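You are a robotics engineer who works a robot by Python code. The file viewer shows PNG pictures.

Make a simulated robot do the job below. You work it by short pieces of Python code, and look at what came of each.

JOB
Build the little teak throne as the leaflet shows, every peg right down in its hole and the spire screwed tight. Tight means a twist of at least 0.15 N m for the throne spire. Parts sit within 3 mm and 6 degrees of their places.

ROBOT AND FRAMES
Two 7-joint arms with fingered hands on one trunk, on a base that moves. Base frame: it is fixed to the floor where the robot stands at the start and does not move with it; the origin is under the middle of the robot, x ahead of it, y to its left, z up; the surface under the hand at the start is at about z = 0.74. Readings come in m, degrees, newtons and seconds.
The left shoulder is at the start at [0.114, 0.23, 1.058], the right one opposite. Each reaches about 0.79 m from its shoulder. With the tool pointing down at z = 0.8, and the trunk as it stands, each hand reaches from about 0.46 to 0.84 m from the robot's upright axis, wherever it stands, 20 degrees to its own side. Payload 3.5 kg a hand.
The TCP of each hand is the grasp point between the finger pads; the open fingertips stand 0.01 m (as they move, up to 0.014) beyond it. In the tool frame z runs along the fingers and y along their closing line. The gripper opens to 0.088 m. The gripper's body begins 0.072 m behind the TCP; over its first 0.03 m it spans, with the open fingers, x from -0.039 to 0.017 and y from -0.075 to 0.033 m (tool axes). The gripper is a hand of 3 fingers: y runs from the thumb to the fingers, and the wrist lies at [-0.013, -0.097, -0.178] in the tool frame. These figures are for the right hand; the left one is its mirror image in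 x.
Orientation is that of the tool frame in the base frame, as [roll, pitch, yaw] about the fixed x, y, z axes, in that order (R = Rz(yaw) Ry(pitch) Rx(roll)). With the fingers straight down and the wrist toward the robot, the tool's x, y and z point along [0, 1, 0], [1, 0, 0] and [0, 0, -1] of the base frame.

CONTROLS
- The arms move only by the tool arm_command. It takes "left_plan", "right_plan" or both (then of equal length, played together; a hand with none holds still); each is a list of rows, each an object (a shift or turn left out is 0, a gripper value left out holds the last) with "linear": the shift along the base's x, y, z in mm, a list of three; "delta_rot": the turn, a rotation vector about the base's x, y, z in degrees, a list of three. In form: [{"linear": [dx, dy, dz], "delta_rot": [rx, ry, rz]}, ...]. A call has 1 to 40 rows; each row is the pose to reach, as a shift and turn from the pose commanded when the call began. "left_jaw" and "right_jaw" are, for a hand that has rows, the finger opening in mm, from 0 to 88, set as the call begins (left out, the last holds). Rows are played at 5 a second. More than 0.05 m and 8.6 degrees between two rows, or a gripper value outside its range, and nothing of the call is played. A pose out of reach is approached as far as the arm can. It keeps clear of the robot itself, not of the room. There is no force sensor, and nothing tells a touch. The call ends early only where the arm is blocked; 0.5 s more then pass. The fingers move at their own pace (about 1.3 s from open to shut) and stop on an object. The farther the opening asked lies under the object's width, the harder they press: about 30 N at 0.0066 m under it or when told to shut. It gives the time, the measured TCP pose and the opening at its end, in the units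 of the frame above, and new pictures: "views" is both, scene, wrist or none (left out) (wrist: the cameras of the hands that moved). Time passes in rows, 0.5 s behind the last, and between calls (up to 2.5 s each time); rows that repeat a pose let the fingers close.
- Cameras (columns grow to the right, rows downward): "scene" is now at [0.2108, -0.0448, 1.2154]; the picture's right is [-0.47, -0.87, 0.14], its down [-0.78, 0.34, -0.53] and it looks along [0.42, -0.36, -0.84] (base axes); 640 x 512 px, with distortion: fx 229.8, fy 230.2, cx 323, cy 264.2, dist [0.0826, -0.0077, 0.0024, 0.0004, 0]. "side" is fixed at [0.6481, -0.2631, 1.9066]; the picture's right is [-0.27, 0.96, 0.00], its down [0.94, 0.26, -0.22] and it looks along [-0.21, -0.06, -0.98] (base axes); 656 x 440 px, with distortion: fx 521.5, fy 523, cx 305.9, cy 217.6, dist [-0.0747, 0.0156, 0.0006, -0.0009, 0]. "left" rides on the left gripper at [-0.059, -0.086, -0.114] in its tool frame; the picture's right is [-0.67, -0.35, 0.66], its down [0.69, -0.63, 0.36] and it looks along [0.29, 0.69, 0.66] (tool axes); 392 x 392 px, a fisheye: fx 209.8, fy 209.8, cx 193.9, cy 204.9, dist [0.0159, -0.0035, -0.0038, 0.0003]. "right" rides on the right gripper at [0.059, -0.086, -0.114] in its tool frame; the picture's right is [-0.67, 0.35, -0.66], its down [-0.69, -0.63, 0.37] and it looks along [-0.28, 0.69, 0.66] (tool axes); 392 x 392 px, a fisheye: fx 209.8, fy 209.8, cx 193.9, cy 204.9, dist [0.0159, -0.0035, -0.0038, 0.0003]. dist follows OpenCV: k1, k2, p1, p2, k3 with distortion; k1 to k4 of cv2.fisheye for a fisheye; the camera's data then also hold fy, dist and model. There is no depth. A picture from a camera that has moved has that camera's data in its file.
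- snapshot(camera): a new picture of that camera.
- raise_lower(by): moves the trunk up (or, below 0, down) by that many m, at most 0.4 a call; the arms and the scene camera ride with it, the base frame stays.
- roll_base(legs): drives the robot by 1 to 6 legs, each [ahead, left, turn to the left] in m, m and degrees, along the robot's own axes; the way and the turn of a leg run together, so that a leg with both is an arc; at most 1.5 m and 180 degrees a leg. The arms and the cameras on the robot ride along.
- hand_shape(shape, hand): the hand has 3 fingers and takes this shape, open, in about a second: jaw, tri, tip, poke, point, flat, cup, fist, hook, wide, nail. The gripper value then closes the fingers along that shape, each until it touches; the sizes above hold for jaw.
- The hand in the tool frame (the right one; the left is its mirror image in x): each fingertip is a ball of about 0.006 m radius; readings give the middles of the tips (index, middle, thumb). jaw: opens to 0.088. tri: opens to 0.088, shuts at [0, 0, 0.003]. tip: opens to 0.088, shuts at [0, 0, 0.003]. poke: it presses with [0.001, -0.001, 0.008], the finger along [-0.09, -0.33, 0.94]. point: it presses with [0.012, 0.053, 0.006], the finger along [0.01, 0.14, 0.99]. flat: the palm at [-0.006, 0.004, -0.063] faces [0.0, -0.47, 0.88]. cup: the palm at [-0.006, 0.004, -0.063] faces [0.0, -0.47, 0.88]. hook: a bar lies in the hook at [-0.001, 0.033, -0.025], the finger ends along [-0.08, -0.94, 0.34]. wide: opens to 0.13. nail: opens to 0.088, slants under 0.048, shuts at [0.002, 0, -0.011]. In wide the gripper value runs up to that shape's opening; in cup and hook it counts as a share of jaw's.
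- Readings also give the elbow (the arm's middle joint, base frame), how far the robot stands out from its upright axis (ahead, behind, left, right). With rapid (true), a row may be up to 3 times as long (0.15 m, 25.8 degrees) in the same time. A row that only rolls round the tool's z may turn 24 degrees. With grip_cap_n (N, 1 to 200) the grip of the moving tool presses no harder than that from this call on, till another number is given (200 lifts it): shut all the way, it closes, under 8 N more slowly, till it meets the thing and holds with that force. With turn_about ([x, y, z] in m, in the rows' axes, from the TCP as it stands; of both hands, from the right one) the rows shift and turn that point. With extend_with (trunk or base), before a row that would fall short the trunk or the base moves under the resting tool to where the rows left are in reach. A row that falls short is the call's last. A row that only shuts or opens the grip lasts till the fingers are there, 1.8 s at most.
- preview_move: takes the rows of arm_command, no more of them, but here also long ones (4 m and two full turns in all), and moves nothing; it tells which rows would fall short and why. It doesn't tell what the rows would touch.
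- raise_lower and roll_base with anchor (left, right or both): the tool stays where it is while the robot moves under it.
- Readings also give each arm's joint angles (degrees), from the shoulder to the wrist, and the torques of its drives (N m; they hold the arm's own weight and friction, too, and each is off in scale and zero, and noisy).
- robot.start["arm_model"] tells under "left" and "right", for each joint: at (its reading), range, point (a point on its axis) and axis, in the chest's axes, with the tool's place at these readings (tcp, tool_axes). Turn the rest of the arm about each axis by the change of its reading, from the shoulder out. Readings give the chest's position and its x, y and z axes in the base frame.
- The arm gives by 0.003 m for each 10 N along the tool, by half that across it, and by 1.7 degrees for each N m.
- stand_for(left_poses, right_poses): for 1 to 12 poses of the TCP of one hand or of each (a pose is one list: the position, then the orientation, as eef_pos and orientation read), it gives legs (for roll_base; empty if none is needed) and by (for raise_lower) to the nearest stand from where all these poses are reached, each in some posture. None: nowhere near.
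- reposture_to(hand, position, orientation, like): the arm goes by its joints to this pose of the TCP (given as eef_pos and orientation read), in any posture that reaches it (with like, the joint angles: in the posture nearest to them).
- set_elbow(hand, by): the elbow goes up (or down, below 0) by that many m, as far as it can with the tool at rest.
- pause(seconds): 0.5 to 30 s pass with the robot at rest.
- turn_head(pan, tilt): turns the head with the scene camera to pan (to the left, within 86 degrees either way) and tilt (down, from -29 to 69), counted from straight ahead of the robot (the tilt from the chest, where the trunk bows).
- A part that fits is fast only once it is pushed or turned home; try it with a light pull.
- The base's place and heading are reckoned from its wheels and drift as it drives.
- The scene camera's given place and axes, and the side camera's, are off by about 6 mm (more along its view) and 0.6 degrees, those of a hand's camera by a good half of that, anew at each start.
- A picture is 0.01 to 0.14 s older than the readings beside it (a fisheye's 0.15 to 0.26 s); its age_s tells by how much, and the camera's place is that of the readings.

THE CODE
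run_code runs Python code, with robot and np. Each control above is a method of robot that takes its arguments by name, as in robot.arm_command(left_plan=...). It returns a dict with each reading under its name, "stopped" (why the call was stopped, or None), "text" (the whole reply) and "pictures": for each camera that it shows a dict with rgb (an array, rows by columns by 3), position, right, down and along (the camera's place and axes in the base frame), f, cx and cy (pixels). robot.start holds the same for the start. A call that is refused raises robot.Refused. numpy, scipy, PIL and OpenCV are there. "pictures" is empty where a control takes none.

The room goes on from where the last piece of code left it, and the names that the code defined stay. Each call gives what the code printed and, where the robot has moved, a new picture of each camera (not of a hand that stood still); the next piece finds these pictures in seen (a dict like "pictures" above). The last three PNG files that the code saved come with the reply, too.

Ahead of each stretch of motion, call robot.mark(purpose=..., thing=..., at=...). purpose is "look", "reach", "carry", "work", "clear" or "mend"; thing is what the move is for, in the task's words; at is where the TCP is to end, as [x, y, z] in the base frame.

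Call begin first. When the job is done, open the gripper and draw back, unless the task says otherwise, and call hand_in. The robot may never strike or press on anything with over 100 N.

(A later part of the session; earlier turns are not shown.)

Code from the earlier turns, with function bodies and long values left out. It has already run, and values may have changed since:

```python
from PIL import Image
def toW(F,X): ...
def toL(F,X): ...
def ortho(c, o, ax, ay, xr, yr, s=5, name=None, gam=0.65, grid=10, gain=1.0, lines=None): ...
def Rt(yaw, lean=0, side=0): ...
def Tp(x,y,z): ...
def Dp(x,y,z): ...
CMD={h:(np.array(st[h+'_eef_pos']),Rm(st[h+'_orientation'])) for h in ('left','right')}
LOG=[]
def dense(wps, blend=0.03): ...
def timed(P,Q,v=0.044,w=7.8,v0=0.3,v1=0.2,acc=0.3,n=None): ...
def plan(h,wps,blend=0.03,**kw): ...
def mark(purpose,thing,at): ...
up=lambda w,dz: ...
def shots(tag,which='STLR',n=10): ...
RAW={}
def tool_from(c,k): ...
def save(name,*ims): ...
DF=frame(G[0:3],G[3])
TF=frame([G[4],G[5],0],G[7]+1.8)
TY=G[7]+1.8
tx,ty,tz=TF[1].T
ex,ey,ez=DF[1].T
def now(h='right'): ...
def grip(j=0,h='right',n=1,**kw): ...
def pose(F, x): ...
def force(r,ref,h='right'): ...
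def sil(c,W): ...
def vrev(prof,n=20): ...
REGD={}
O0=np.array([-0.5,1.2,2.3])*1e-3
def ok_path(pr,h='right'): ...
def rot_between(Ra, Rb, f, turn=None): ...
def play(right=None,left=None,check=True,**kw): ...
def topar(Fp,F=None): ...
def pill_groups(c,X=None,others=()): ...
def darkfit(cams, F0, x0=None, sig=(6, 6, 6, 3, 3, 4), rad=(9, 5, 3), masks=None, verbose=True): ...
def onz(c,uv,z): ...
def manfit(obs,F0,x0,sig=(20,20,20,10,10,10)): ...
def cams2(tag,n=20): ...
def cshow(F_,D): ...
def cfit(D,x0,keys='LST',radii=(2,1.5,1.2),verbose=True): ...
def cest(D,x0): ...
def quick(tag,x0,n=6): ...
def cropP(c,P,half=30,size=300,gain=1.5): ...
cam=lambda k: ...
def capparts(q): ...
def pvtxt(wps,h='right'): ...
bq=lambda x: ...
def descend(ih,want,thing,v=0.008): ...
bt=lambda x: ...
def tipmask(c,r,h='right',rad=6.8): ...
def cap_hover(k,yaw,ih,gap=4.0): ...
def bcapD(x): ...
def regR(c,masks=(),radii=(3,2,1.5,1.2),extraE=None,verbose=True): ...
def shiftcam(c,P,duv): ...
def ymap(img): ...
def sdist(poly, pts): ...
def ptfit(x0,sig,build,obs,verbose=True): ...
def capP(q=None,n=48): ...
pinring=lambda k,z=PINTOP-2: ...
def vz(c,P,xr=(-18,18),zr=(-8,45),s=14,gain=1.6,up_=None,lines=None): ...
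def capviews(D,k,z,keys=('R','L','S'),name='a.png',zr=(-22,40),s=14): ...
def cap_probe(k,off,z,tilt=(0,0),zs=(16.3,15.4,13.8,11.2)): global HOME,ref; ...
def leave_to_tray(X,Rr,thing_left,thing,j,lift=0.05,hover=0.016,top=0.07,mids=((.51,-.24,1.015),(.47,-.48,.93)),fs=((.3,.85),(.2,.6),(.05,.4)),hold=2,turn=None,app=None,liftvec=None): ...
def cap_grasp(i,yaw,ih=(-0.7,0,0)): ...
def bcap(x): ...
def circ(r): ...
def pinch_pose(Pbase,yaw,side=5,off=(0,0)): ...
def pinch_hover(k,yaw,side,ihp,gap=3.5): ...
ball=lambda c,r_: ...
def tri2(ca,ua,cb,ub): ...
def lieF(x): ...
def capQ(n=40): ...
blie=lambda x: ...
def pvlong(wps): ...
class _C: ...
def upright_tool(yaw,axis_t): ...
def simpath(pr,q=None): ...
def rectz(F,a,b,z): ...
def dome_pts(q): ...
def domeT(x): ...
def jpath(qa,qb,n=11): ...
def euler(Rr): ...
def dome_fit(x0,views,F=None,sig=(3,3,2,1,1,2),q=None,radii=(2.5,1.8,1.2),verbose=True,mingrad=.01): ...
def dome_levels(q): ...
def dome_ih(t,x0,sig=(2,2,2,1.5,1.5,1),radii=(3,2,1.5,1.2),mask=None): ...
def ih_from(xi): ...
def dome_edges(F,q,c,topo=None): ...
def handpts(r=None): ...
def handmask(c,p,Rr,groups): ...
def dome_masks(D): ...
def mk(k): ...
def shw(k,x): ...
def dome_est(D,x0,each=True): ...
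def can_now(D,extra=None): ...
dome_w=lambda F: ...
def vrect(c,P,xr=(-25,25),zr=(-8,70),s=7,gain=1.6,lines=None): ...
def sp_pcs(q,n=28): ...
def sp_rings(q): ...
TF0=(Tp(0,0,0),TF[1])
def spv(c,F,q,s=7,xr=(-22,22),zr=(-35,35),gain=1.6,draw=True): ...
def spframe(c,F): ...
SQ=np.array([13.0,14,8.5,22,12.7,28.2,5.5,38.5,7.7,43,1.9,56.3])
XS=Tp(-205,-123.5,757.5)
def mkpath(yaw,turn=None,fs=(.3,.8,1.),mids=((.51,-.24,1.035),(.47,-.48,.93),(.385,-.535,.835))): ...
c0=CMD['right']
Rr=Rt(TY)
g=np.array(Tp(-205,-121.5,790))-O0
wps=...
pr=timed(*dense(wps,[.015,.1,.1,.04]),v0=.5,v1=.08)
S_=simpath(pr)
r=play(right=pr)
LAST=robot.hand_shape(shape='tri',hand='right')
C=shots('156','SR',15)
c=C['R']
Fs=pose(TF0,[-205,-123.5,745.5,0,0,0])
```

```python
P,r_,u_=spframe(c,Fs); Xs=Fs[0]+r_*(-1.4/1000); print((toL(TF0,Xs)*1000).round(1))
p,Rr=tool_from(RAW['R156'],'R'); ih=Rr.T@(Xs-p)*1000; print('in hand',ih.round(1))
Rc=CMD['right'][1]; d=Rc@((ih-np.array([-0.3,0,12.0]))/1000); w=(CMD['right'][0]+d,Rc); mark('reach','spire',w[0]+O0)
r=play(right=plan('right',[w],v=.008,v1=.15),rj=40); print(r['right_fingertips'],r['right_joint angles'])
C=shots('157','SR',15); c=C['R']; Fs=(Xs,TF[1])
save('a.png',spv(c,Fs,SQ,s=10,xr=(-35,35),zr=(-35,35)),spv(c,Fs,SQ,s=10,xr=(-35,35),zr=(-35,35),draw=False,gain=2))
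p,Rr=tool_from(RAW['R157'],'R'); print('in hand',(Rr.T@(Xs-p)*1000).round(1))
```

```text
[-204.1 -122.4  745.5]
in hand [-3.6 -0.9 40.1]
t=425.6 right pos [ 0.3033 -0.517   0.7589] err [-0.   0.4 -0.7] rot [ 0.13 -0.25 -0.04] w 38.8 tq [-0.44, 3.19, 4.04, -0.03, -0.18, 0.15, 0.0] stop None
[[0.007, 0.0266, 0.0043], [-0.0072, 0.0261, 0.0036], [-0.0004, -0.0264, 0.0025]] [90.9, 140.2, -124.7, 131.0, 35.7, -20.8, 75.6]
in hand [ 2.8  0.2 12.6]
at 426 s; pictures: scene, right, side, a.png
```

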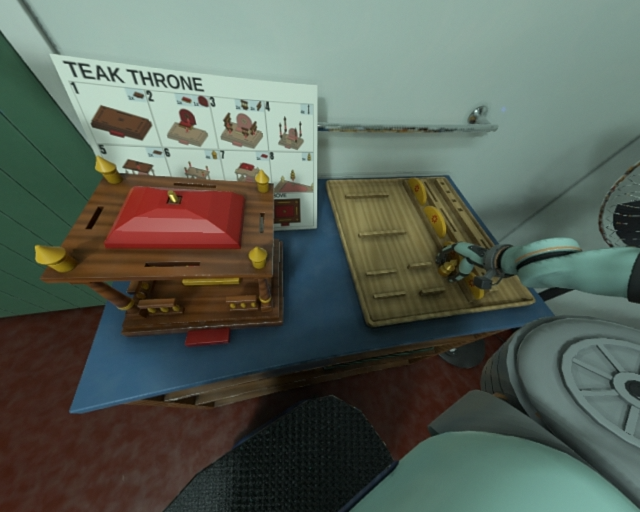

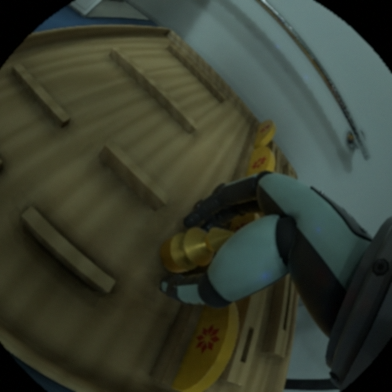

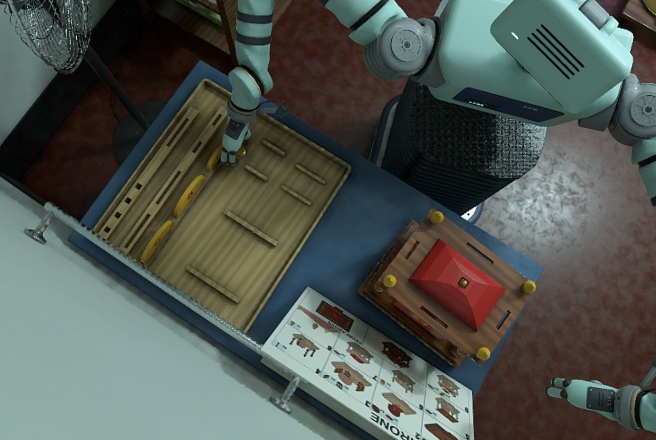

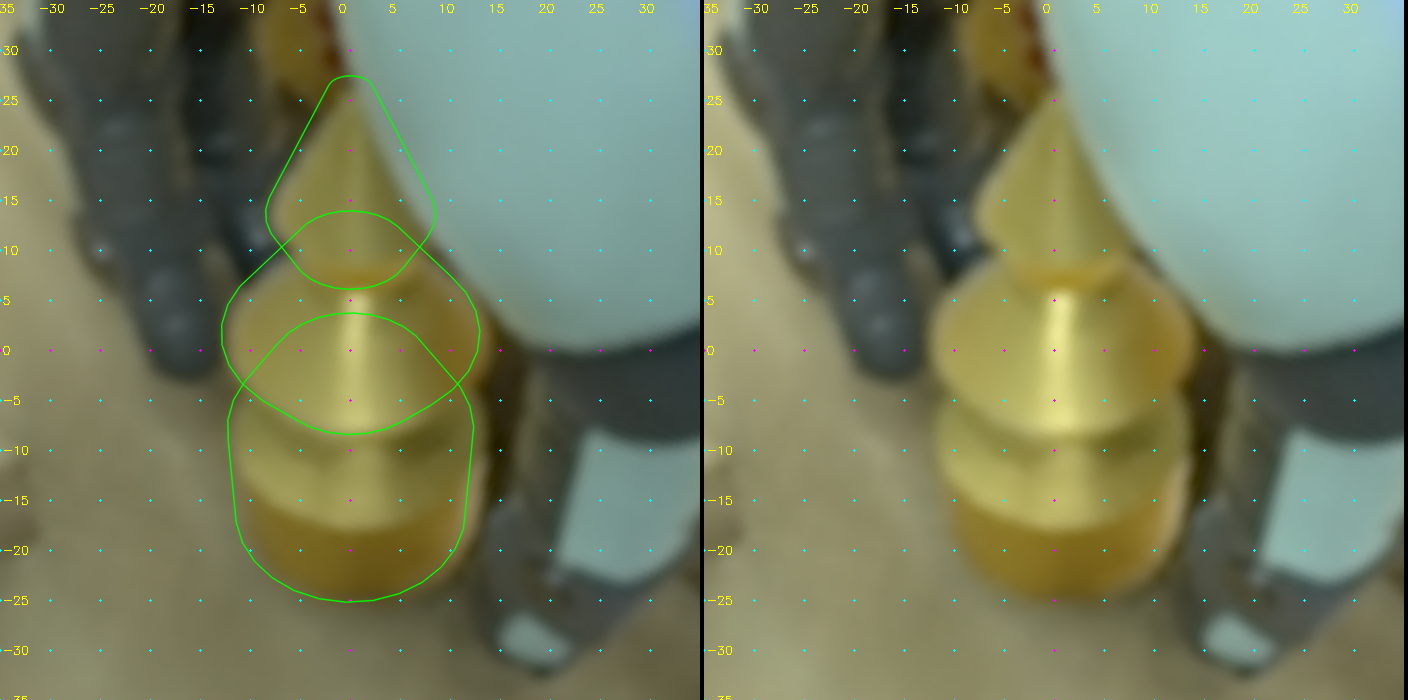

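```python
Xs=Xs+spframe(c,Fs)[1]*0.9/1000
ih=Rr.T@(Xs-p)*1000; print(ih.round(1))
d=CMD['right'][1]@((ih-np.array([0,0,12.3]))/1000); w=(CMD['right'][0]+d,CMD['right'][1])
r=play(right=[w,w],rj=33)
p,Rr=now(); print('in hand',(Rr.T@(Xs-p)*1000).round(1))
r=grip(0,grip_cap_n=7)
C=shots('158','SR',15); c=C['R']; Fs=(Xs,TF[1])
save('a.png',spv(c,Fs,SQ,s=10,xr=(-35,35),zr=(-35,35)),spv(c,Fs,SQ,s=10,xr=(-35,35),zr=(-35,35),draw=False,gain=2))
p,Rr=tool_from(RAW['R158'],'R'); print('in hand',(Rr.T@(Xs-p)*1000).round(1))
```

```text
[ 2.  -0.3 12.6]
t=426.5 right pos [ 0.3044 -0.5154  0.7592] err [ 0.7 -0.1 -0.1] rot [ 0.13 -0.25 -0.04] w 31.2 tq [-0.86, 2.7, 4.17, -0.06, -0.16, 0.18, -0.03] stop None
in hand [-1.5  0.9 12.5]
t=427.4 right pos [ 0.3046 -0.5153  0.7593] err [ 0.9  0.  -0. ] rot [ 0.13 -0.25  0.06] w 22.7 tq [-0.59, 2.58, 3.65, -0.17, -0.25, 0.13, 0.02] stop None
tips [[7.0, 17.0, 2.8], [-6.9, 17.5, 3.4], [-0.3, -17.9, 1.7]]
in hand [-1.6  0.8 12.6]
at 427 s; pictures: scene, right, side, a.png
```

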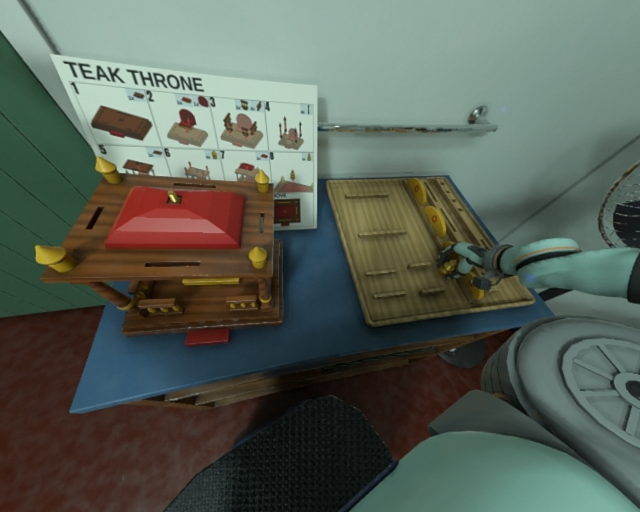

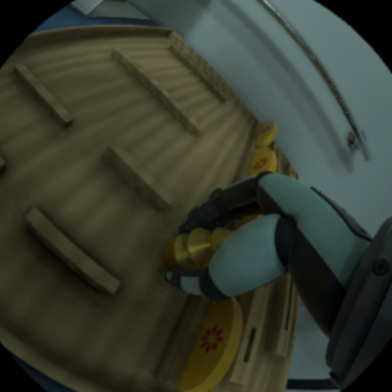

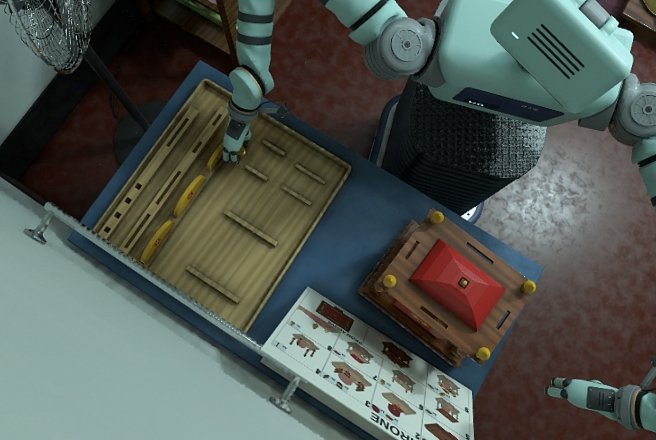

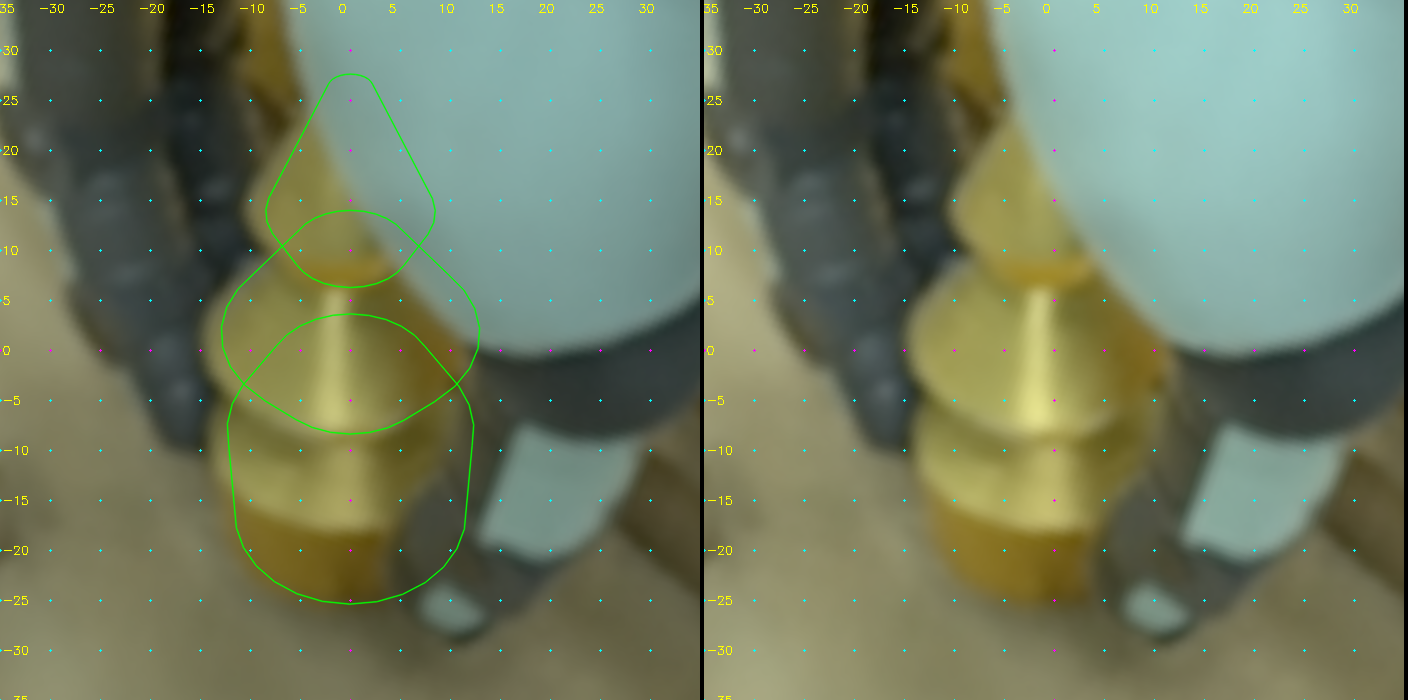

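```python
D=cams2('159')
ims=[]
for k,c_ in (('L',D['L']),('S',D['S']),('R',cam('R155'))):
    ims.append(vrect(c_,Dp(0,0,198.6),(-20,20),(-15,20),s=12,gain=1.3))
save('a.png',*ims)
save('b.png',ortho(D['T'],Dp(0,0,205),-ey,ex,(-25,25),(-25,25),s=12,gain=1.3,grid=5),ortho(D['S'],Dp(0,0,198),-ey,ex,(-25,25),(-25,25),s=12,gain=1.3,grid=5))
xD=dome_est(D,[0,0,158,0,0,0])
```

```text
L 14 [ 0.59  0.9   0.57 -0.15 -0.14 -0.  ] 0.05
S 11 [-1.13  0.16 -0.02  0.02 -0.11  0.02] 0.1
LST [  0.89   0.23 158.05   0.05   0.16  -0.09]
L [  0.52   0.06 157.98   0.14   0.18   0.27]
S [  0.91   0.58 158.07   0.28   0.22  -0.29]
T [  1.37   0.45 158.03   0.87  -0.33   0.06]
R [  0.89   0.23 158.05   0.05   0.16  -0.09]
at 427 s; pictures: a.png, b.png
```

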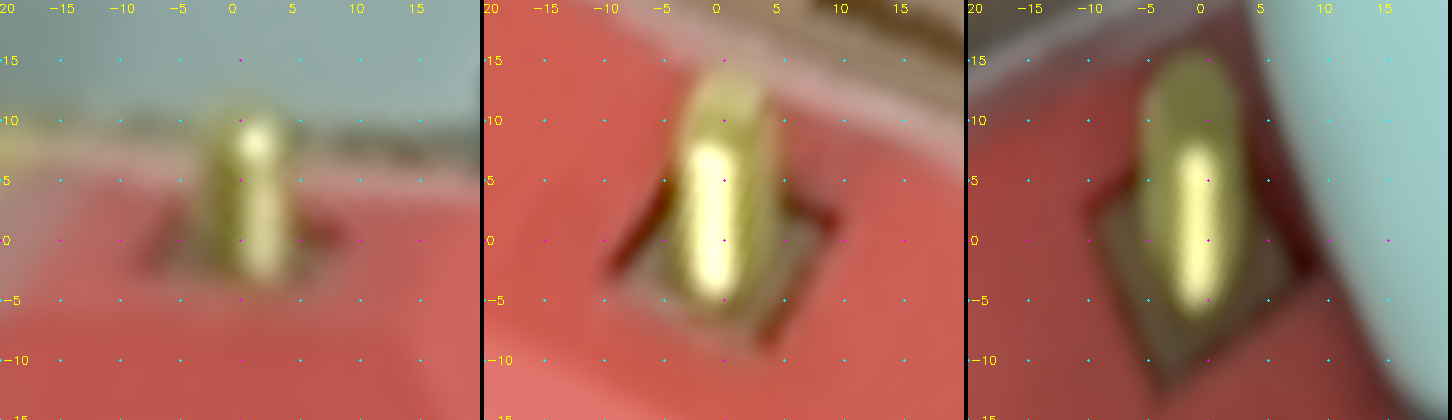

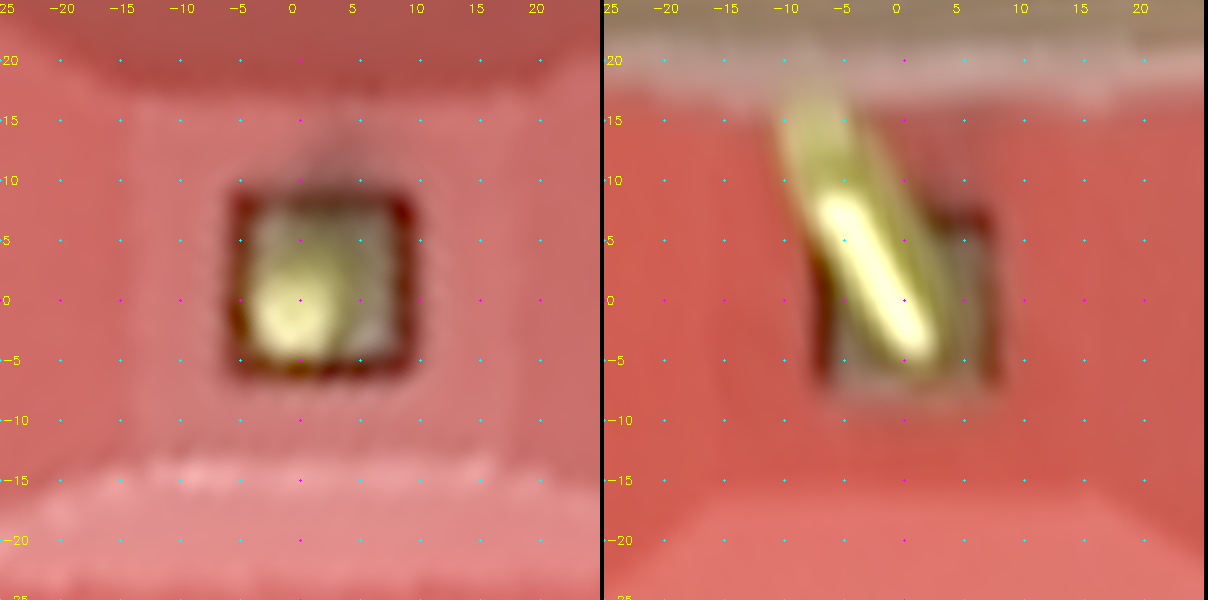

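```python
STUD=np.array([0.2,-0.3,209.1])
c0=CMD['right']; mark('carry','spire',Dp(0,0,226))
r=play(right=[up(c0,z) for z in (.002,.006,.014,.024)]); print(r['right_fingertips'])
C=shots('160','R',15); c=C['R']; p,Rr=tool_from(RAW['R160'],'R')
def sp_hand(p,Rr,x):  # x in tool axes; frame z up
    Fh=(p,Rr@np.diag([-1,1,-1.])); return pose(Fh,[-x[0],x[1],-x[2],x[3],x[4],0])
xh=[-0.2,1.8,12.6,0,0]
p8,R8=tool_from(RAW['R158'],'R')
save('a.png',spv(cam('R158'),sp_hand(p8,R8,xh),SQ,s=10,xr=(-30,30),zr=(-35,35)),spv(c,sp_hand(p,Rr,xh),SQ,s=10,xr=(-30,30),zr=(-35,35)))
```

```text
t=428.6 right pos [ 0.3031 -0.5153  0.7824] err [-0.6  0.  -0.9] rot [ 0.16 -0.16 -0.04] w 20.0 tq [-0.56, 4.4, 4.42, -0.65, -0.18, 0.3, -0.01] stop None
[[0.0072, 0.0163, 0.0028], [-0.0083, 0.0159, 0.0031], [0.0004, -0.018, 0.0016]]
at 429 s; pictures: scene, right, side, a.png
```

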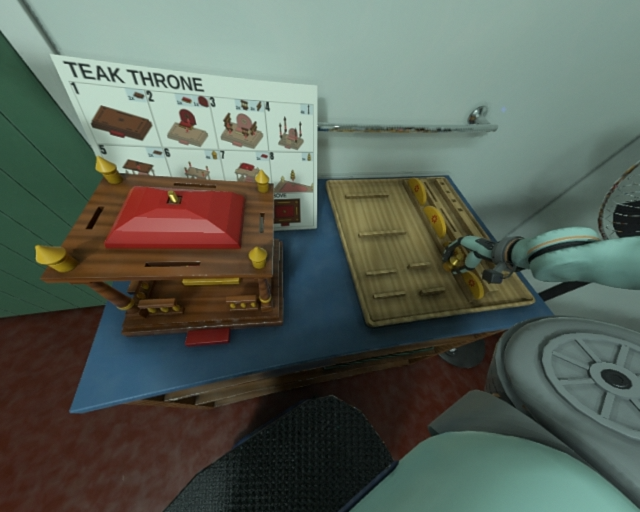

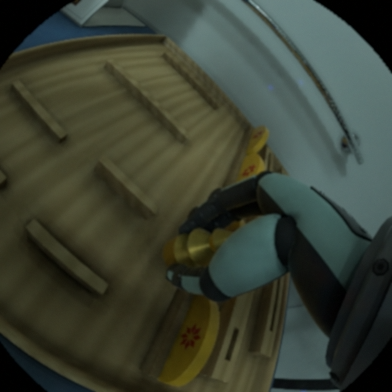

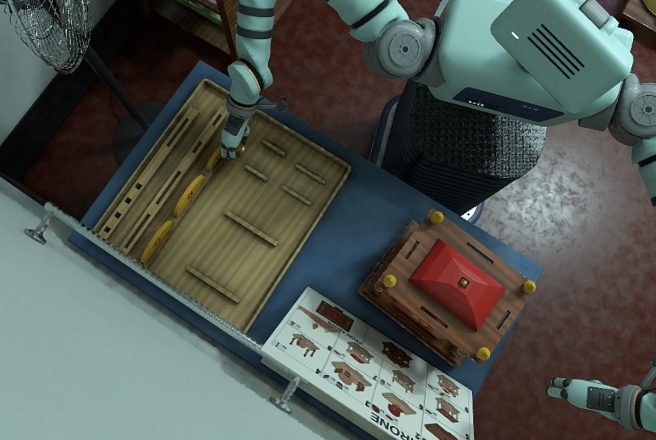

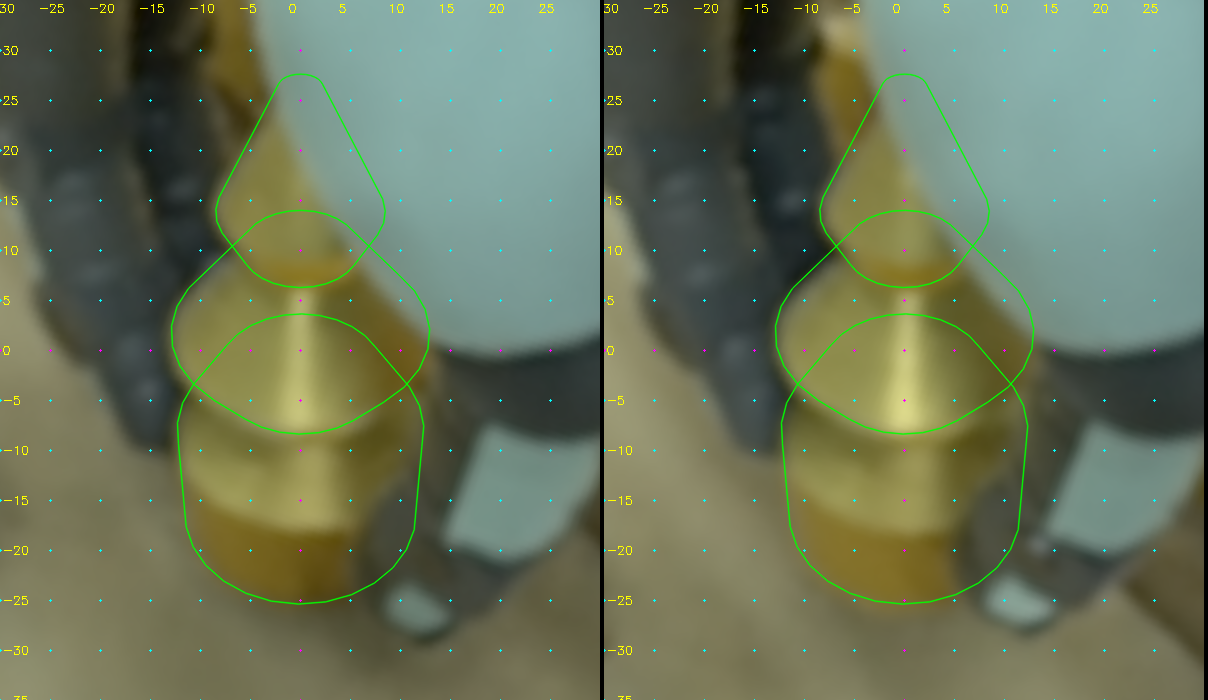

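```python
c0=CMD['right']; YS=118; R1=Rt(YS)
ihs=np.array([0,0.8,12.8])
def sp_tool(zbase,yaw,xy=None):
    xy=STUD[:2] if xy is None else xy; Rr=Rt(yaw); return (Dp(xy[0],xy[1],zbase)-Rr@ihs/1000,Rr)
tg=sp_tool(213.5,YS); tg=(tg[0]-np.array([0,0.0005,0.001]),tg[1])
for fs in ((.1,.4,.8),(.15,.55,.9),(.05,.3,.65)):
    mids=[(.375,-.50,.83),(.47,-.42,.96),(.50,-.19,1.035)]
    wps=[c0]+[(np.array(m),Rt(TY+(YS-TY)*f)) for m,f in zip(mids,fs)]+[up(tg,0.028),tg]
    pr=timed(*dense(wps,[.08,.1,.1,.025]),v0=.3,v1=.06,v=.04); print(fs,len(pr),ok_path(pr))
    if fs[0]==.1: prs=pr
S_=simpath(prs)
for s_ in S_: print((toL(DF,s_[:3])*1000).round(0),(toL(TF,s_[:3])*1000).round(0),s_[3:6].round(3),s_[6:].round(0))
```

```text
(0.1, 0.4, 0.8) 23 (True, 'every row is in reach')
(0.15, 0.55, 0.9) 25 (True, 'every row is in reach')
(0.05, 0.3, 0.65) 24 (True, 'every row is in reach')
[  26. -535.    9.] [-197. -119.  790.] [ 0.012 -0.486  1.168] [  78.  140. -110.  132.   46.  -18.   70.    0.]
[  42. -524.   22.] [-179. -109.  802.] [ 0.032 -0.486  1.182] [  70.  138. -100.  131.   52.  -15.   65.    0.]
[  64. -505.   42.] [-155.  -93.  823.] [ 0.07  -0.476  1.212] [ 49. 137. -79. 128.  67.  -6.  51.   0.]
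[  82. -483.   68.] [-135.  -73.  848.] [ 0.128 -0.437  1.254] [ 20. 144. -55. 125.  57.  13.  59.   0.]
[  95. -462.   93.] [-120.  -53.  873.] [ 0.122 -0.436  1.255] [ 23. 144. -51. 122.  21.  17.  89.   0.]
[ 106. -441.  117.] [-107.  -33.  898.] [ 0.122 -0.435  1.256] [ 23. 144. -46. 118.   5.  25.  99.   0.]
[ 115. -419.  141.] [-96. -12. 921.] [ 0.126 -0.434  1.257] [ 22. 144. -40. 114.  -3.  33. 100.   0.]
[ 120. -394.  161.] [-90.  12. 942.] [ 0.134 -0.432  1.257] [ 20. 143. -33. 110.  -7.  40.  98.   0.]
[ 120. -368.  179.] [-87.  39. 959.] [ 0.142 -0.43   1.257] [ 17. 143. -26. 108. -10.  47.  96.   0.]
[ 117. -340.  193.] [-87.  67. 974.] [ 0.152 -0.428  1.257] [ 14. 143. -18. 105. -13.  52.  93.   0.]
[ 111. -309.  206.] [-90.  98. 986.] [ 0.164 -0.424  1.257] [ 10. 143. -10. 103. -15.  57.  91.   0.]
[ 103. -277.  217.] [-96. 130. 997.] [ 0.178 -0.417  1.258] [  5. 144.  -1. 101. -16.  62.  88.   0.]
[  94. -246.  227.] [-102.  163. 1008.] [ 0.194 -0.413  1.254] [ -1. 144.  10.  98. -20.  66.  86.   0.]
[  84. -212.  237.] [-109.  198. 1018.] [ 0.214 -0.41   1.246] [ -9. 144.  23.  95. -24.  71.  86.   0.]
[  72. -177.  245.] [-116.  233. 1026.] [ 0.239 -0.407  1.232] [-20. 144.  40.  91. -32.  76.  87.   0.]
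[  59. -140.  251.] [-126.  271. 1032.] [ 0.274 -0.409  1.195] [-40. 144.  70.  86. -49.  84.  92.   0.]
[  45. -103.  254.] [-137.  309. 1034.] [ 0.283 -0.412  1.181] [-47. 144.  82.  87. -54.  84.  94.  30.]
[ 30. -67. 254.] [-149.  346. 1034.] [ 0.282 -0.411  1.184] [-46. 144.  82.  91. -51.  80.  94.  59.]
[ 16. -37. 254.] [-159.  378. 1034.] [ 0.281 -0.411  1.186] [-46. 144.  82.  94. -49.  76.  93.  85.]
[  6. -14. 253.] [-167.  402. 1033.] [ 0.28  -0.41   1.187] [-45. 144.  82.  96. -47.  73.  92. 106.]
[  1.  -1. 242.] [-171.  415. 1022.] [ 0.281 -0.411  1.185] [-46. 144.  82.  98. -47.  71.  91. 118.]
[  1.  -1. 230.] [-171.  415. 1011.] [ 0.283 -0.412  1.181] [-47. 144.  82.  99. -47.  70.  91. 117.]
[  1.  -1. 225.] [-171.  415. 1006.] [ 0.283 -0.412  1.18 ] [-48. 144.  82.  99. -47.  69.  91. 117.]
at 429 s; pictures: scene, side
```

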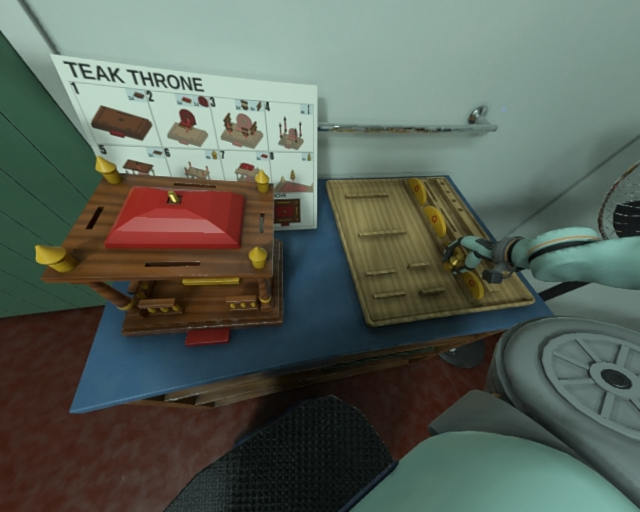

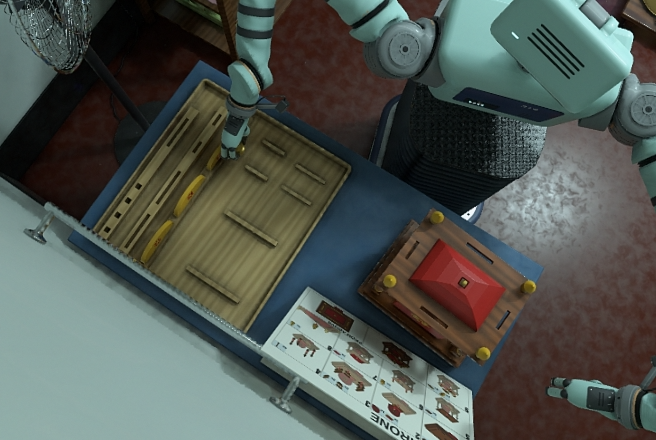

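```python
for fs in ((0,.12,.62),(0,.2,.7)):
    mids=[(.385,-.52,.83),(.47,-.44,.95),(.50,-.19,1.035)]
    wps=[c0]+[(np.array(m),Rt(TY+(YS-TY)*f)) for m,f in zip(mids,fs)]+[up(tg,0.028),tg]
    pr=timed(*dense(wps,[.08,.1,.1,.025]),v0=.3,v1=.06,v=.04); print(fs,len(pr),ok_path(pr+[sp_tool(208,y) for y in (90,60,30,0,-25,-45)]))
    S_=simpath(pr)
    for s_ in S_[::2]: print((toL(DF,s_[:3])*1000).round(0),(toL(TF,s_[:3])*1000).round(0),s_[3:6].round(3),s_[6:].round(0))
    if fs[1]==.12: prs=pr
```

```text
(0, 0.12, 0.62) 26 (True, 'every row is in reach')
[  27. -537.    9.] [-196. -121.  789.] [ 0.01  -0.487  1.165] [  80.  140. -111.  132.   46.  -20.   72.    0.]
[  73. -519.   39.] [-148. -107.  819.] [ 0.046 -0.492  1.18 ] [ 70. 135. -92. 129.  63. -22.  66.   0.]
[ 110. -476.   91.] [-107.  -68.  872.] [ 0.065 -0.491  1.188] [ 64. 133. -73. 126.  91. -30.  48.   0.]
[ 128. -422.  146.] [-84. -16. 926.] [ 0.08  -0.499  1.178] [ 68. 129. -61. 122. 109. -44.  38.   0.]
[ 125. -359.  184.] [-81.  47. 964.] [ 0.109 -0.511  1.16 ] [ 73. 121. -53. 120. 120. -56.  29.   0.]
[ 111. -304.  206.] [-89. 103. 986.] [ 0.146 -0.518  1.14 ] [ 77. 112. -47. 119. 128. -65.  23.   0.]
[  96. -249.  225.] [-100.  160. 1005.] [ 0.199 -0.515  1.118] [ 82. 101. -44. 116. 134. -76.  19.   0.]
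[  79. -196.  241.] [-112.  214. 1021.] [ 0.257 -0.496  1.101] [ 88.  89. -43. 111. 139. -85.  16.   0.]
[  61. -144.  250.] [-125.  267. 1031.] [ 0.311 -0.462  1.092] [ 94.  76. -44. 105. 144. -92.  10.   0.]
[ 41. -94. 254.] [-140.  319. 1034.] [ 0.355 -0.417  1.087] [ 98.  65. -46.  99. 148. -98.   3.   0.]
[ 20. -46. 254.] [-156.  368. 1034.] [ 0.388 -0.365  1.086] [ 102.   53.  -48.   90.  153. -105.   -4.    0.]
[  5. -11. 252.] [-168.  405. 1032.] [ 0.406 -0.32   1.086] [ 105.   45.  -49.   82.  157. -111.  -10.    0.]
[  1.  -1. 230.] [-171.  415. 1010.] [ 0.41  -0.311  1.072] [ 103.   42.  -50.   82.  155. -110.  -13.    0.]
(0, 0.2, 0.7) 25 (True, 'every row is in reach')
[  27. -537.    9.] [-196. -121.  789.] [ 0.01  -0.487  1.165] [  80.  140. -111.  132.   46.  -20.   72.    0.]
[  73. -519.   38.] [-148. -108.  819.] [ 0.046 -0.491  1.18 ] [ 69. 135. -93. 129.  63. -22.  66.   0.]
[ 110. -476.   91.] [-107.  -68.  871.] [ 0.066 -0.49   1.191] [ 62. 133. -73. 124.  97. -27.  38.   0.]
[ 128. -424.  144.] [-84. -18. 925.] [ 0.08  -0.501  1.176] [ 69. 128. -63. 120. 119. -42.  20.   0.]
[ 126. -367.  180.] [-80.  39. 960.] [ 0.107 -0.512  1.158] [ 74. 121. -56. 117. 129. -55.  12.   0.]
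[ 114. -312.  203.] [-88.  95. 983.] [ 0.145 -0.518  1.14 ] [ 78. 113. -51. 115. 136. -65.   7.   0.]
[  98. -258.  222.] [ -98.  150. 1002.] [ 0.197 -0.515  1.12 ] [ 83. 102. -47. 112. 141. -76.   5.   0.]
[  81. -203.  239.] [-110.  207. 1019.] [ 0.257 -0.495  1.104] [ 90.  89. -46. 108. 146. -86.   4.   0.]
[  62. -146.  250.] [-124.  265. 1031.] [ 0.314 -0.458  1.097] [ 96.  76. -48. 102. 150. -94.   1.   0.]
[ 38. -87. 254.] [-142.  326. 1034.] [ 0.362 -0.407  1.095] [ 101.   63.  -50.   95.  154. -100.   -4.    0.]
[ 14. -31. 254.] [-161.  384. 1034.] [ 0.395 -0.347  1.095] [ 105.   50.  -52.   86.  157. -106.  -10.    0.]
[  1.  -1. 241.] [-171.  415. 1022.] [ 0.408 -0.312  1.089] [ 106.   43.  -53.   81.  158. -109.  -15.    0.]
[  1.  -1. 225.] [-171.  415. 1006.] [ 0.408 -0.315  1.078] [ 104.   43.  -53.   83.  156. -107.  -16.    0.]
at 429 s; pictures: scene, side
```

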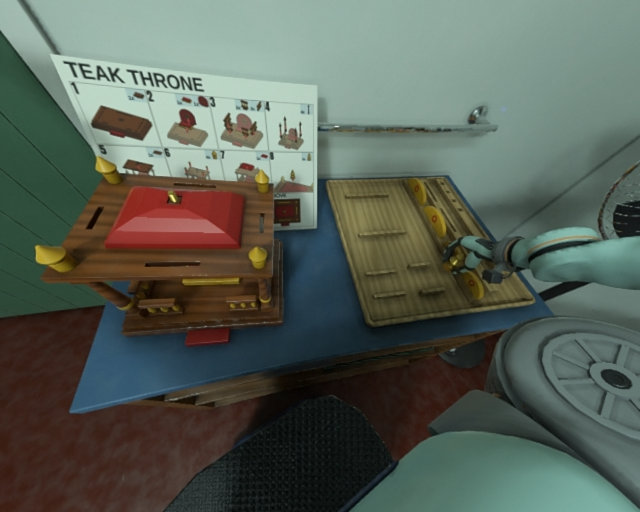

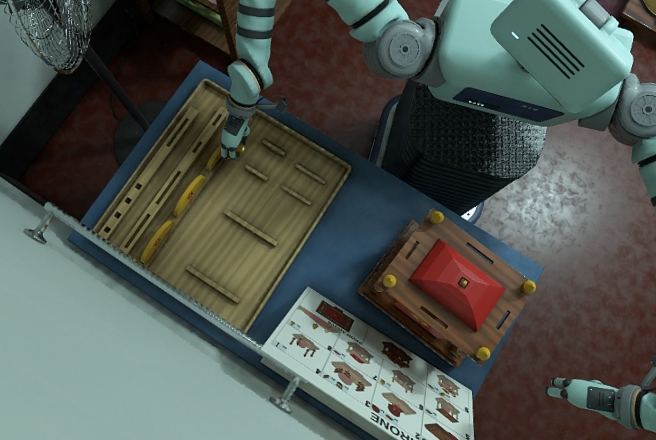

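```python
mark('carry','spire',tg[0]); r=play(right=prs); print(r['right_joint angles'],r['right_fingertips']); print([l for l in r['text'].split('\n') if 'allow' in l])
D=cams2('161'); p,Rr=tool_from(RAW['R161'],'R'); Fs=sp_hand(p,Rr,[0,1.4,12.9,0,0]); print('spire by arm',topar(Fs,DF)[:3].round(2))
def stud_lines(c,F,q):
    return None
def spv2(c,F,q,P,s=10,xr=(-24,24),zr=(-20,55),gain=1.4,draw=True):
    d=P-c.p; d/=np.linalg.norm(d); u_=np.array([0,0,1.]); rt_=np.cross(d,u_); rt_/=np.linalg.norm(rt_); uu=np.cross(rt_,d)
    def pl(W):
        v=W-c.p; t=((P-c.p)@d)/(v@d); X=c.p+v*t[:,None]-P; return np.c_[X@rt_,X@uu]*1000
    W=[toW(F,p/1000) for p in sp_pcs(q)]+[toW((Dp(STUD[0],STUD[1],0),DF[1]),vrev([(4,198),(4,STUD[2])])/1000)]
    print('right(dais)',(DF[1].T@rt_).round(2),'elev',round(np.degrees(np.arcsin(-d[2]))))
    return ortho(c,P,rt_,uu,xr,zr,s=s,gain=gain,grid=5,lines=[pl(e) for e in sil(c,W)] if draw else None)
Pq=Dp(*STUD)
save('a.png',*[spv2(D[k],Fs,SQ,Pq) for k in 'LSR']); save('b.png',*[spv2(D[k],Fs,SQ,Pq,draw=False) for k in 'LSR'])
```

```text
t=434.6 right pos [ 0.499  -0.0128  1.0044] err [ 0.2 -0.6 -1.4] rot [ 0.18  0.09 -0.1 ] w 19.9 tq [14.58, 4.69, 6.25, 0.13, 0.27, 0.57, 0.01] stop None
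[103.4, 43.2, -50.4, 84.1, 155.1, -108.3, -13.3] [[0.0072, 0.0158, 0.004], [-0.0083, 0.0159, 0.0031], [0.0009, -0.0164, 0.0026]]
["right joints allow a turn about the tool's z of: [190.0, -10.0]"]
L 12 [ 0.02 -0.19  0.39 -0.3  -0.17 -0.06] 0.06
S 9 [-0.75  1.25  0.11 -0.09 -0.06  0.  ] 0.07
spire by arm [ -0.34   0.94 211.92]
right(dais) [-0.98 -0.2   0.  ] elev 17
right(dais) [ 0.47 -0.88  0.  ] elev 38
right(dais) [0.97 0.23 0.  ] elev 52
right(dais) [-0.98 -0.2   0.  ] elev 17
right(dais) [ 0.47 -0.88  0.  ] elev 38
right(dais) [0.97 0.23 0.  ] elev 52
at 435 s; pictures: scene, right, side, a.png, b.png
```

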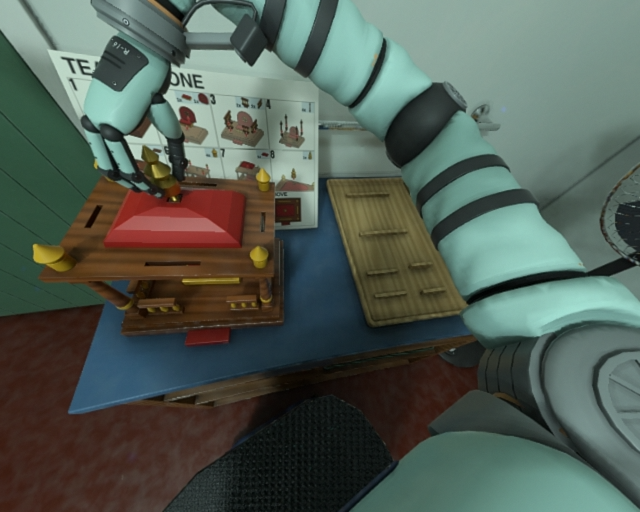

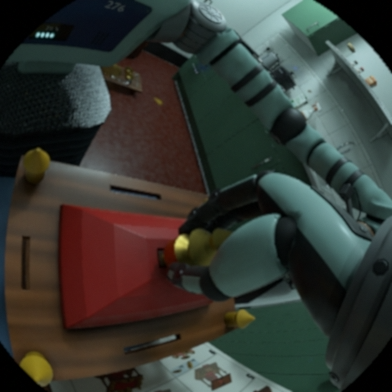

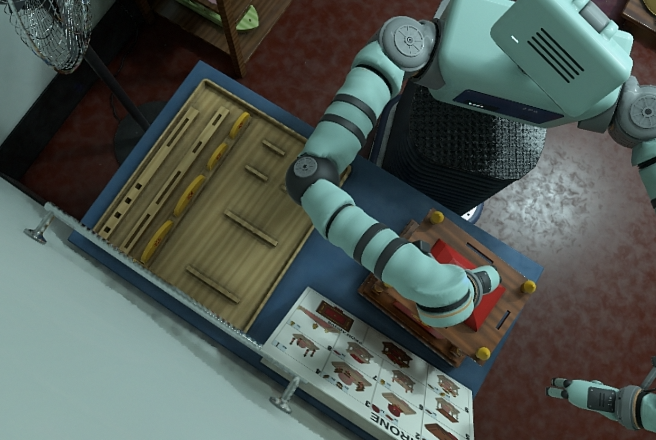

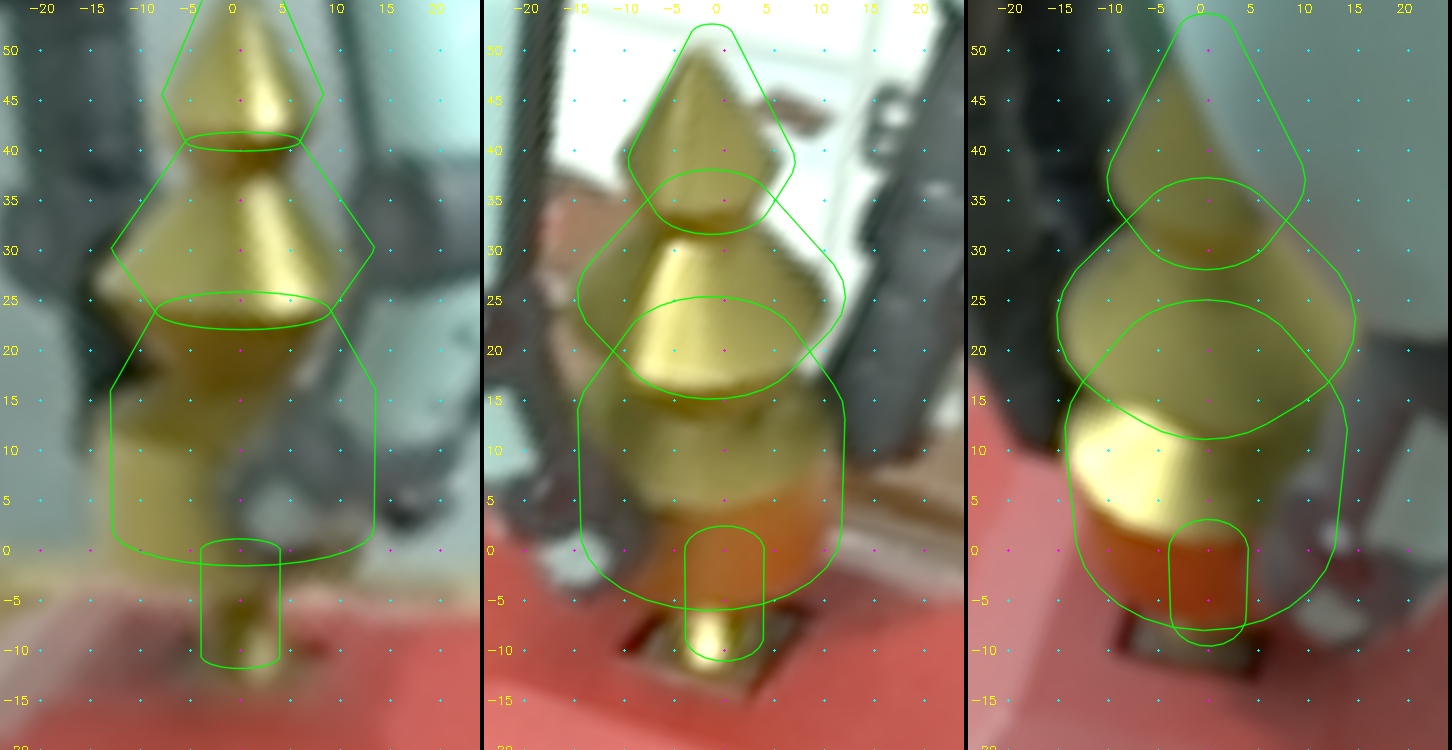

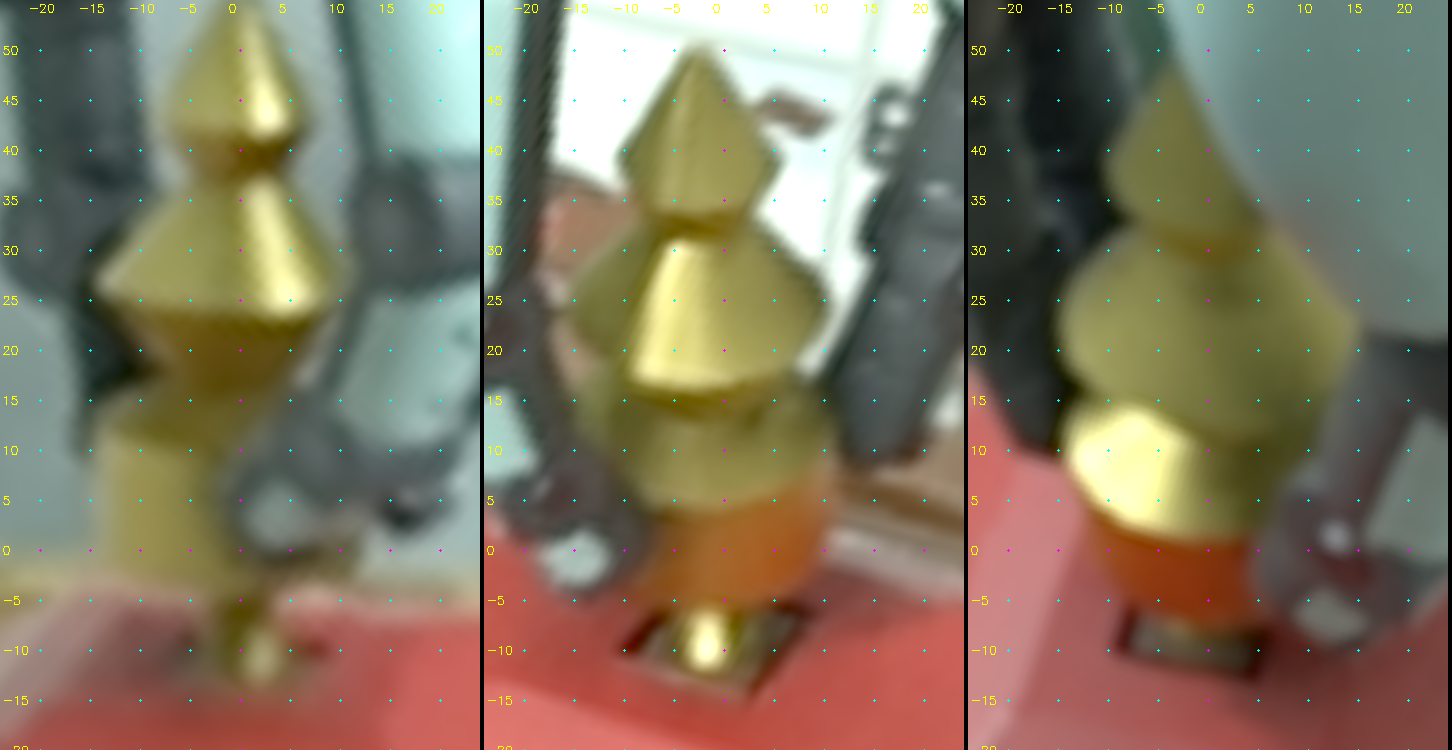

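```python
print(force(LAST,LOG[-2][0]))
ims=[]
for k in 'LS':
    for t in ('159','161'):
        ims.append(vz(REGD[k+t][1],Dp(0,0,198),(-60,60),(-45,25),s=6,gain=1.3))
Image.fromarray(np.vstack([np.hstack(ims[:2]),np.hstack(ims[2:])])).save('a.png')
```

```text
[ 1.4   9.45 20.6  -3.29 -0.62  0.74]
elev 19.4 dist 0.31 right(dais) [-0.98 -0.2   0.  ]
elev 19.1 dist 0.312 right(dais) [-0.98 -0.2   0.  ]
elev 39.7 dist 0.375 right(dais) [ 0.48 -0.88  0.  ]
elev 39.8 dist 0.37 right(dais) [ 0.47 -0.88  0.  ]
at 435 s; pictures: a.png
```

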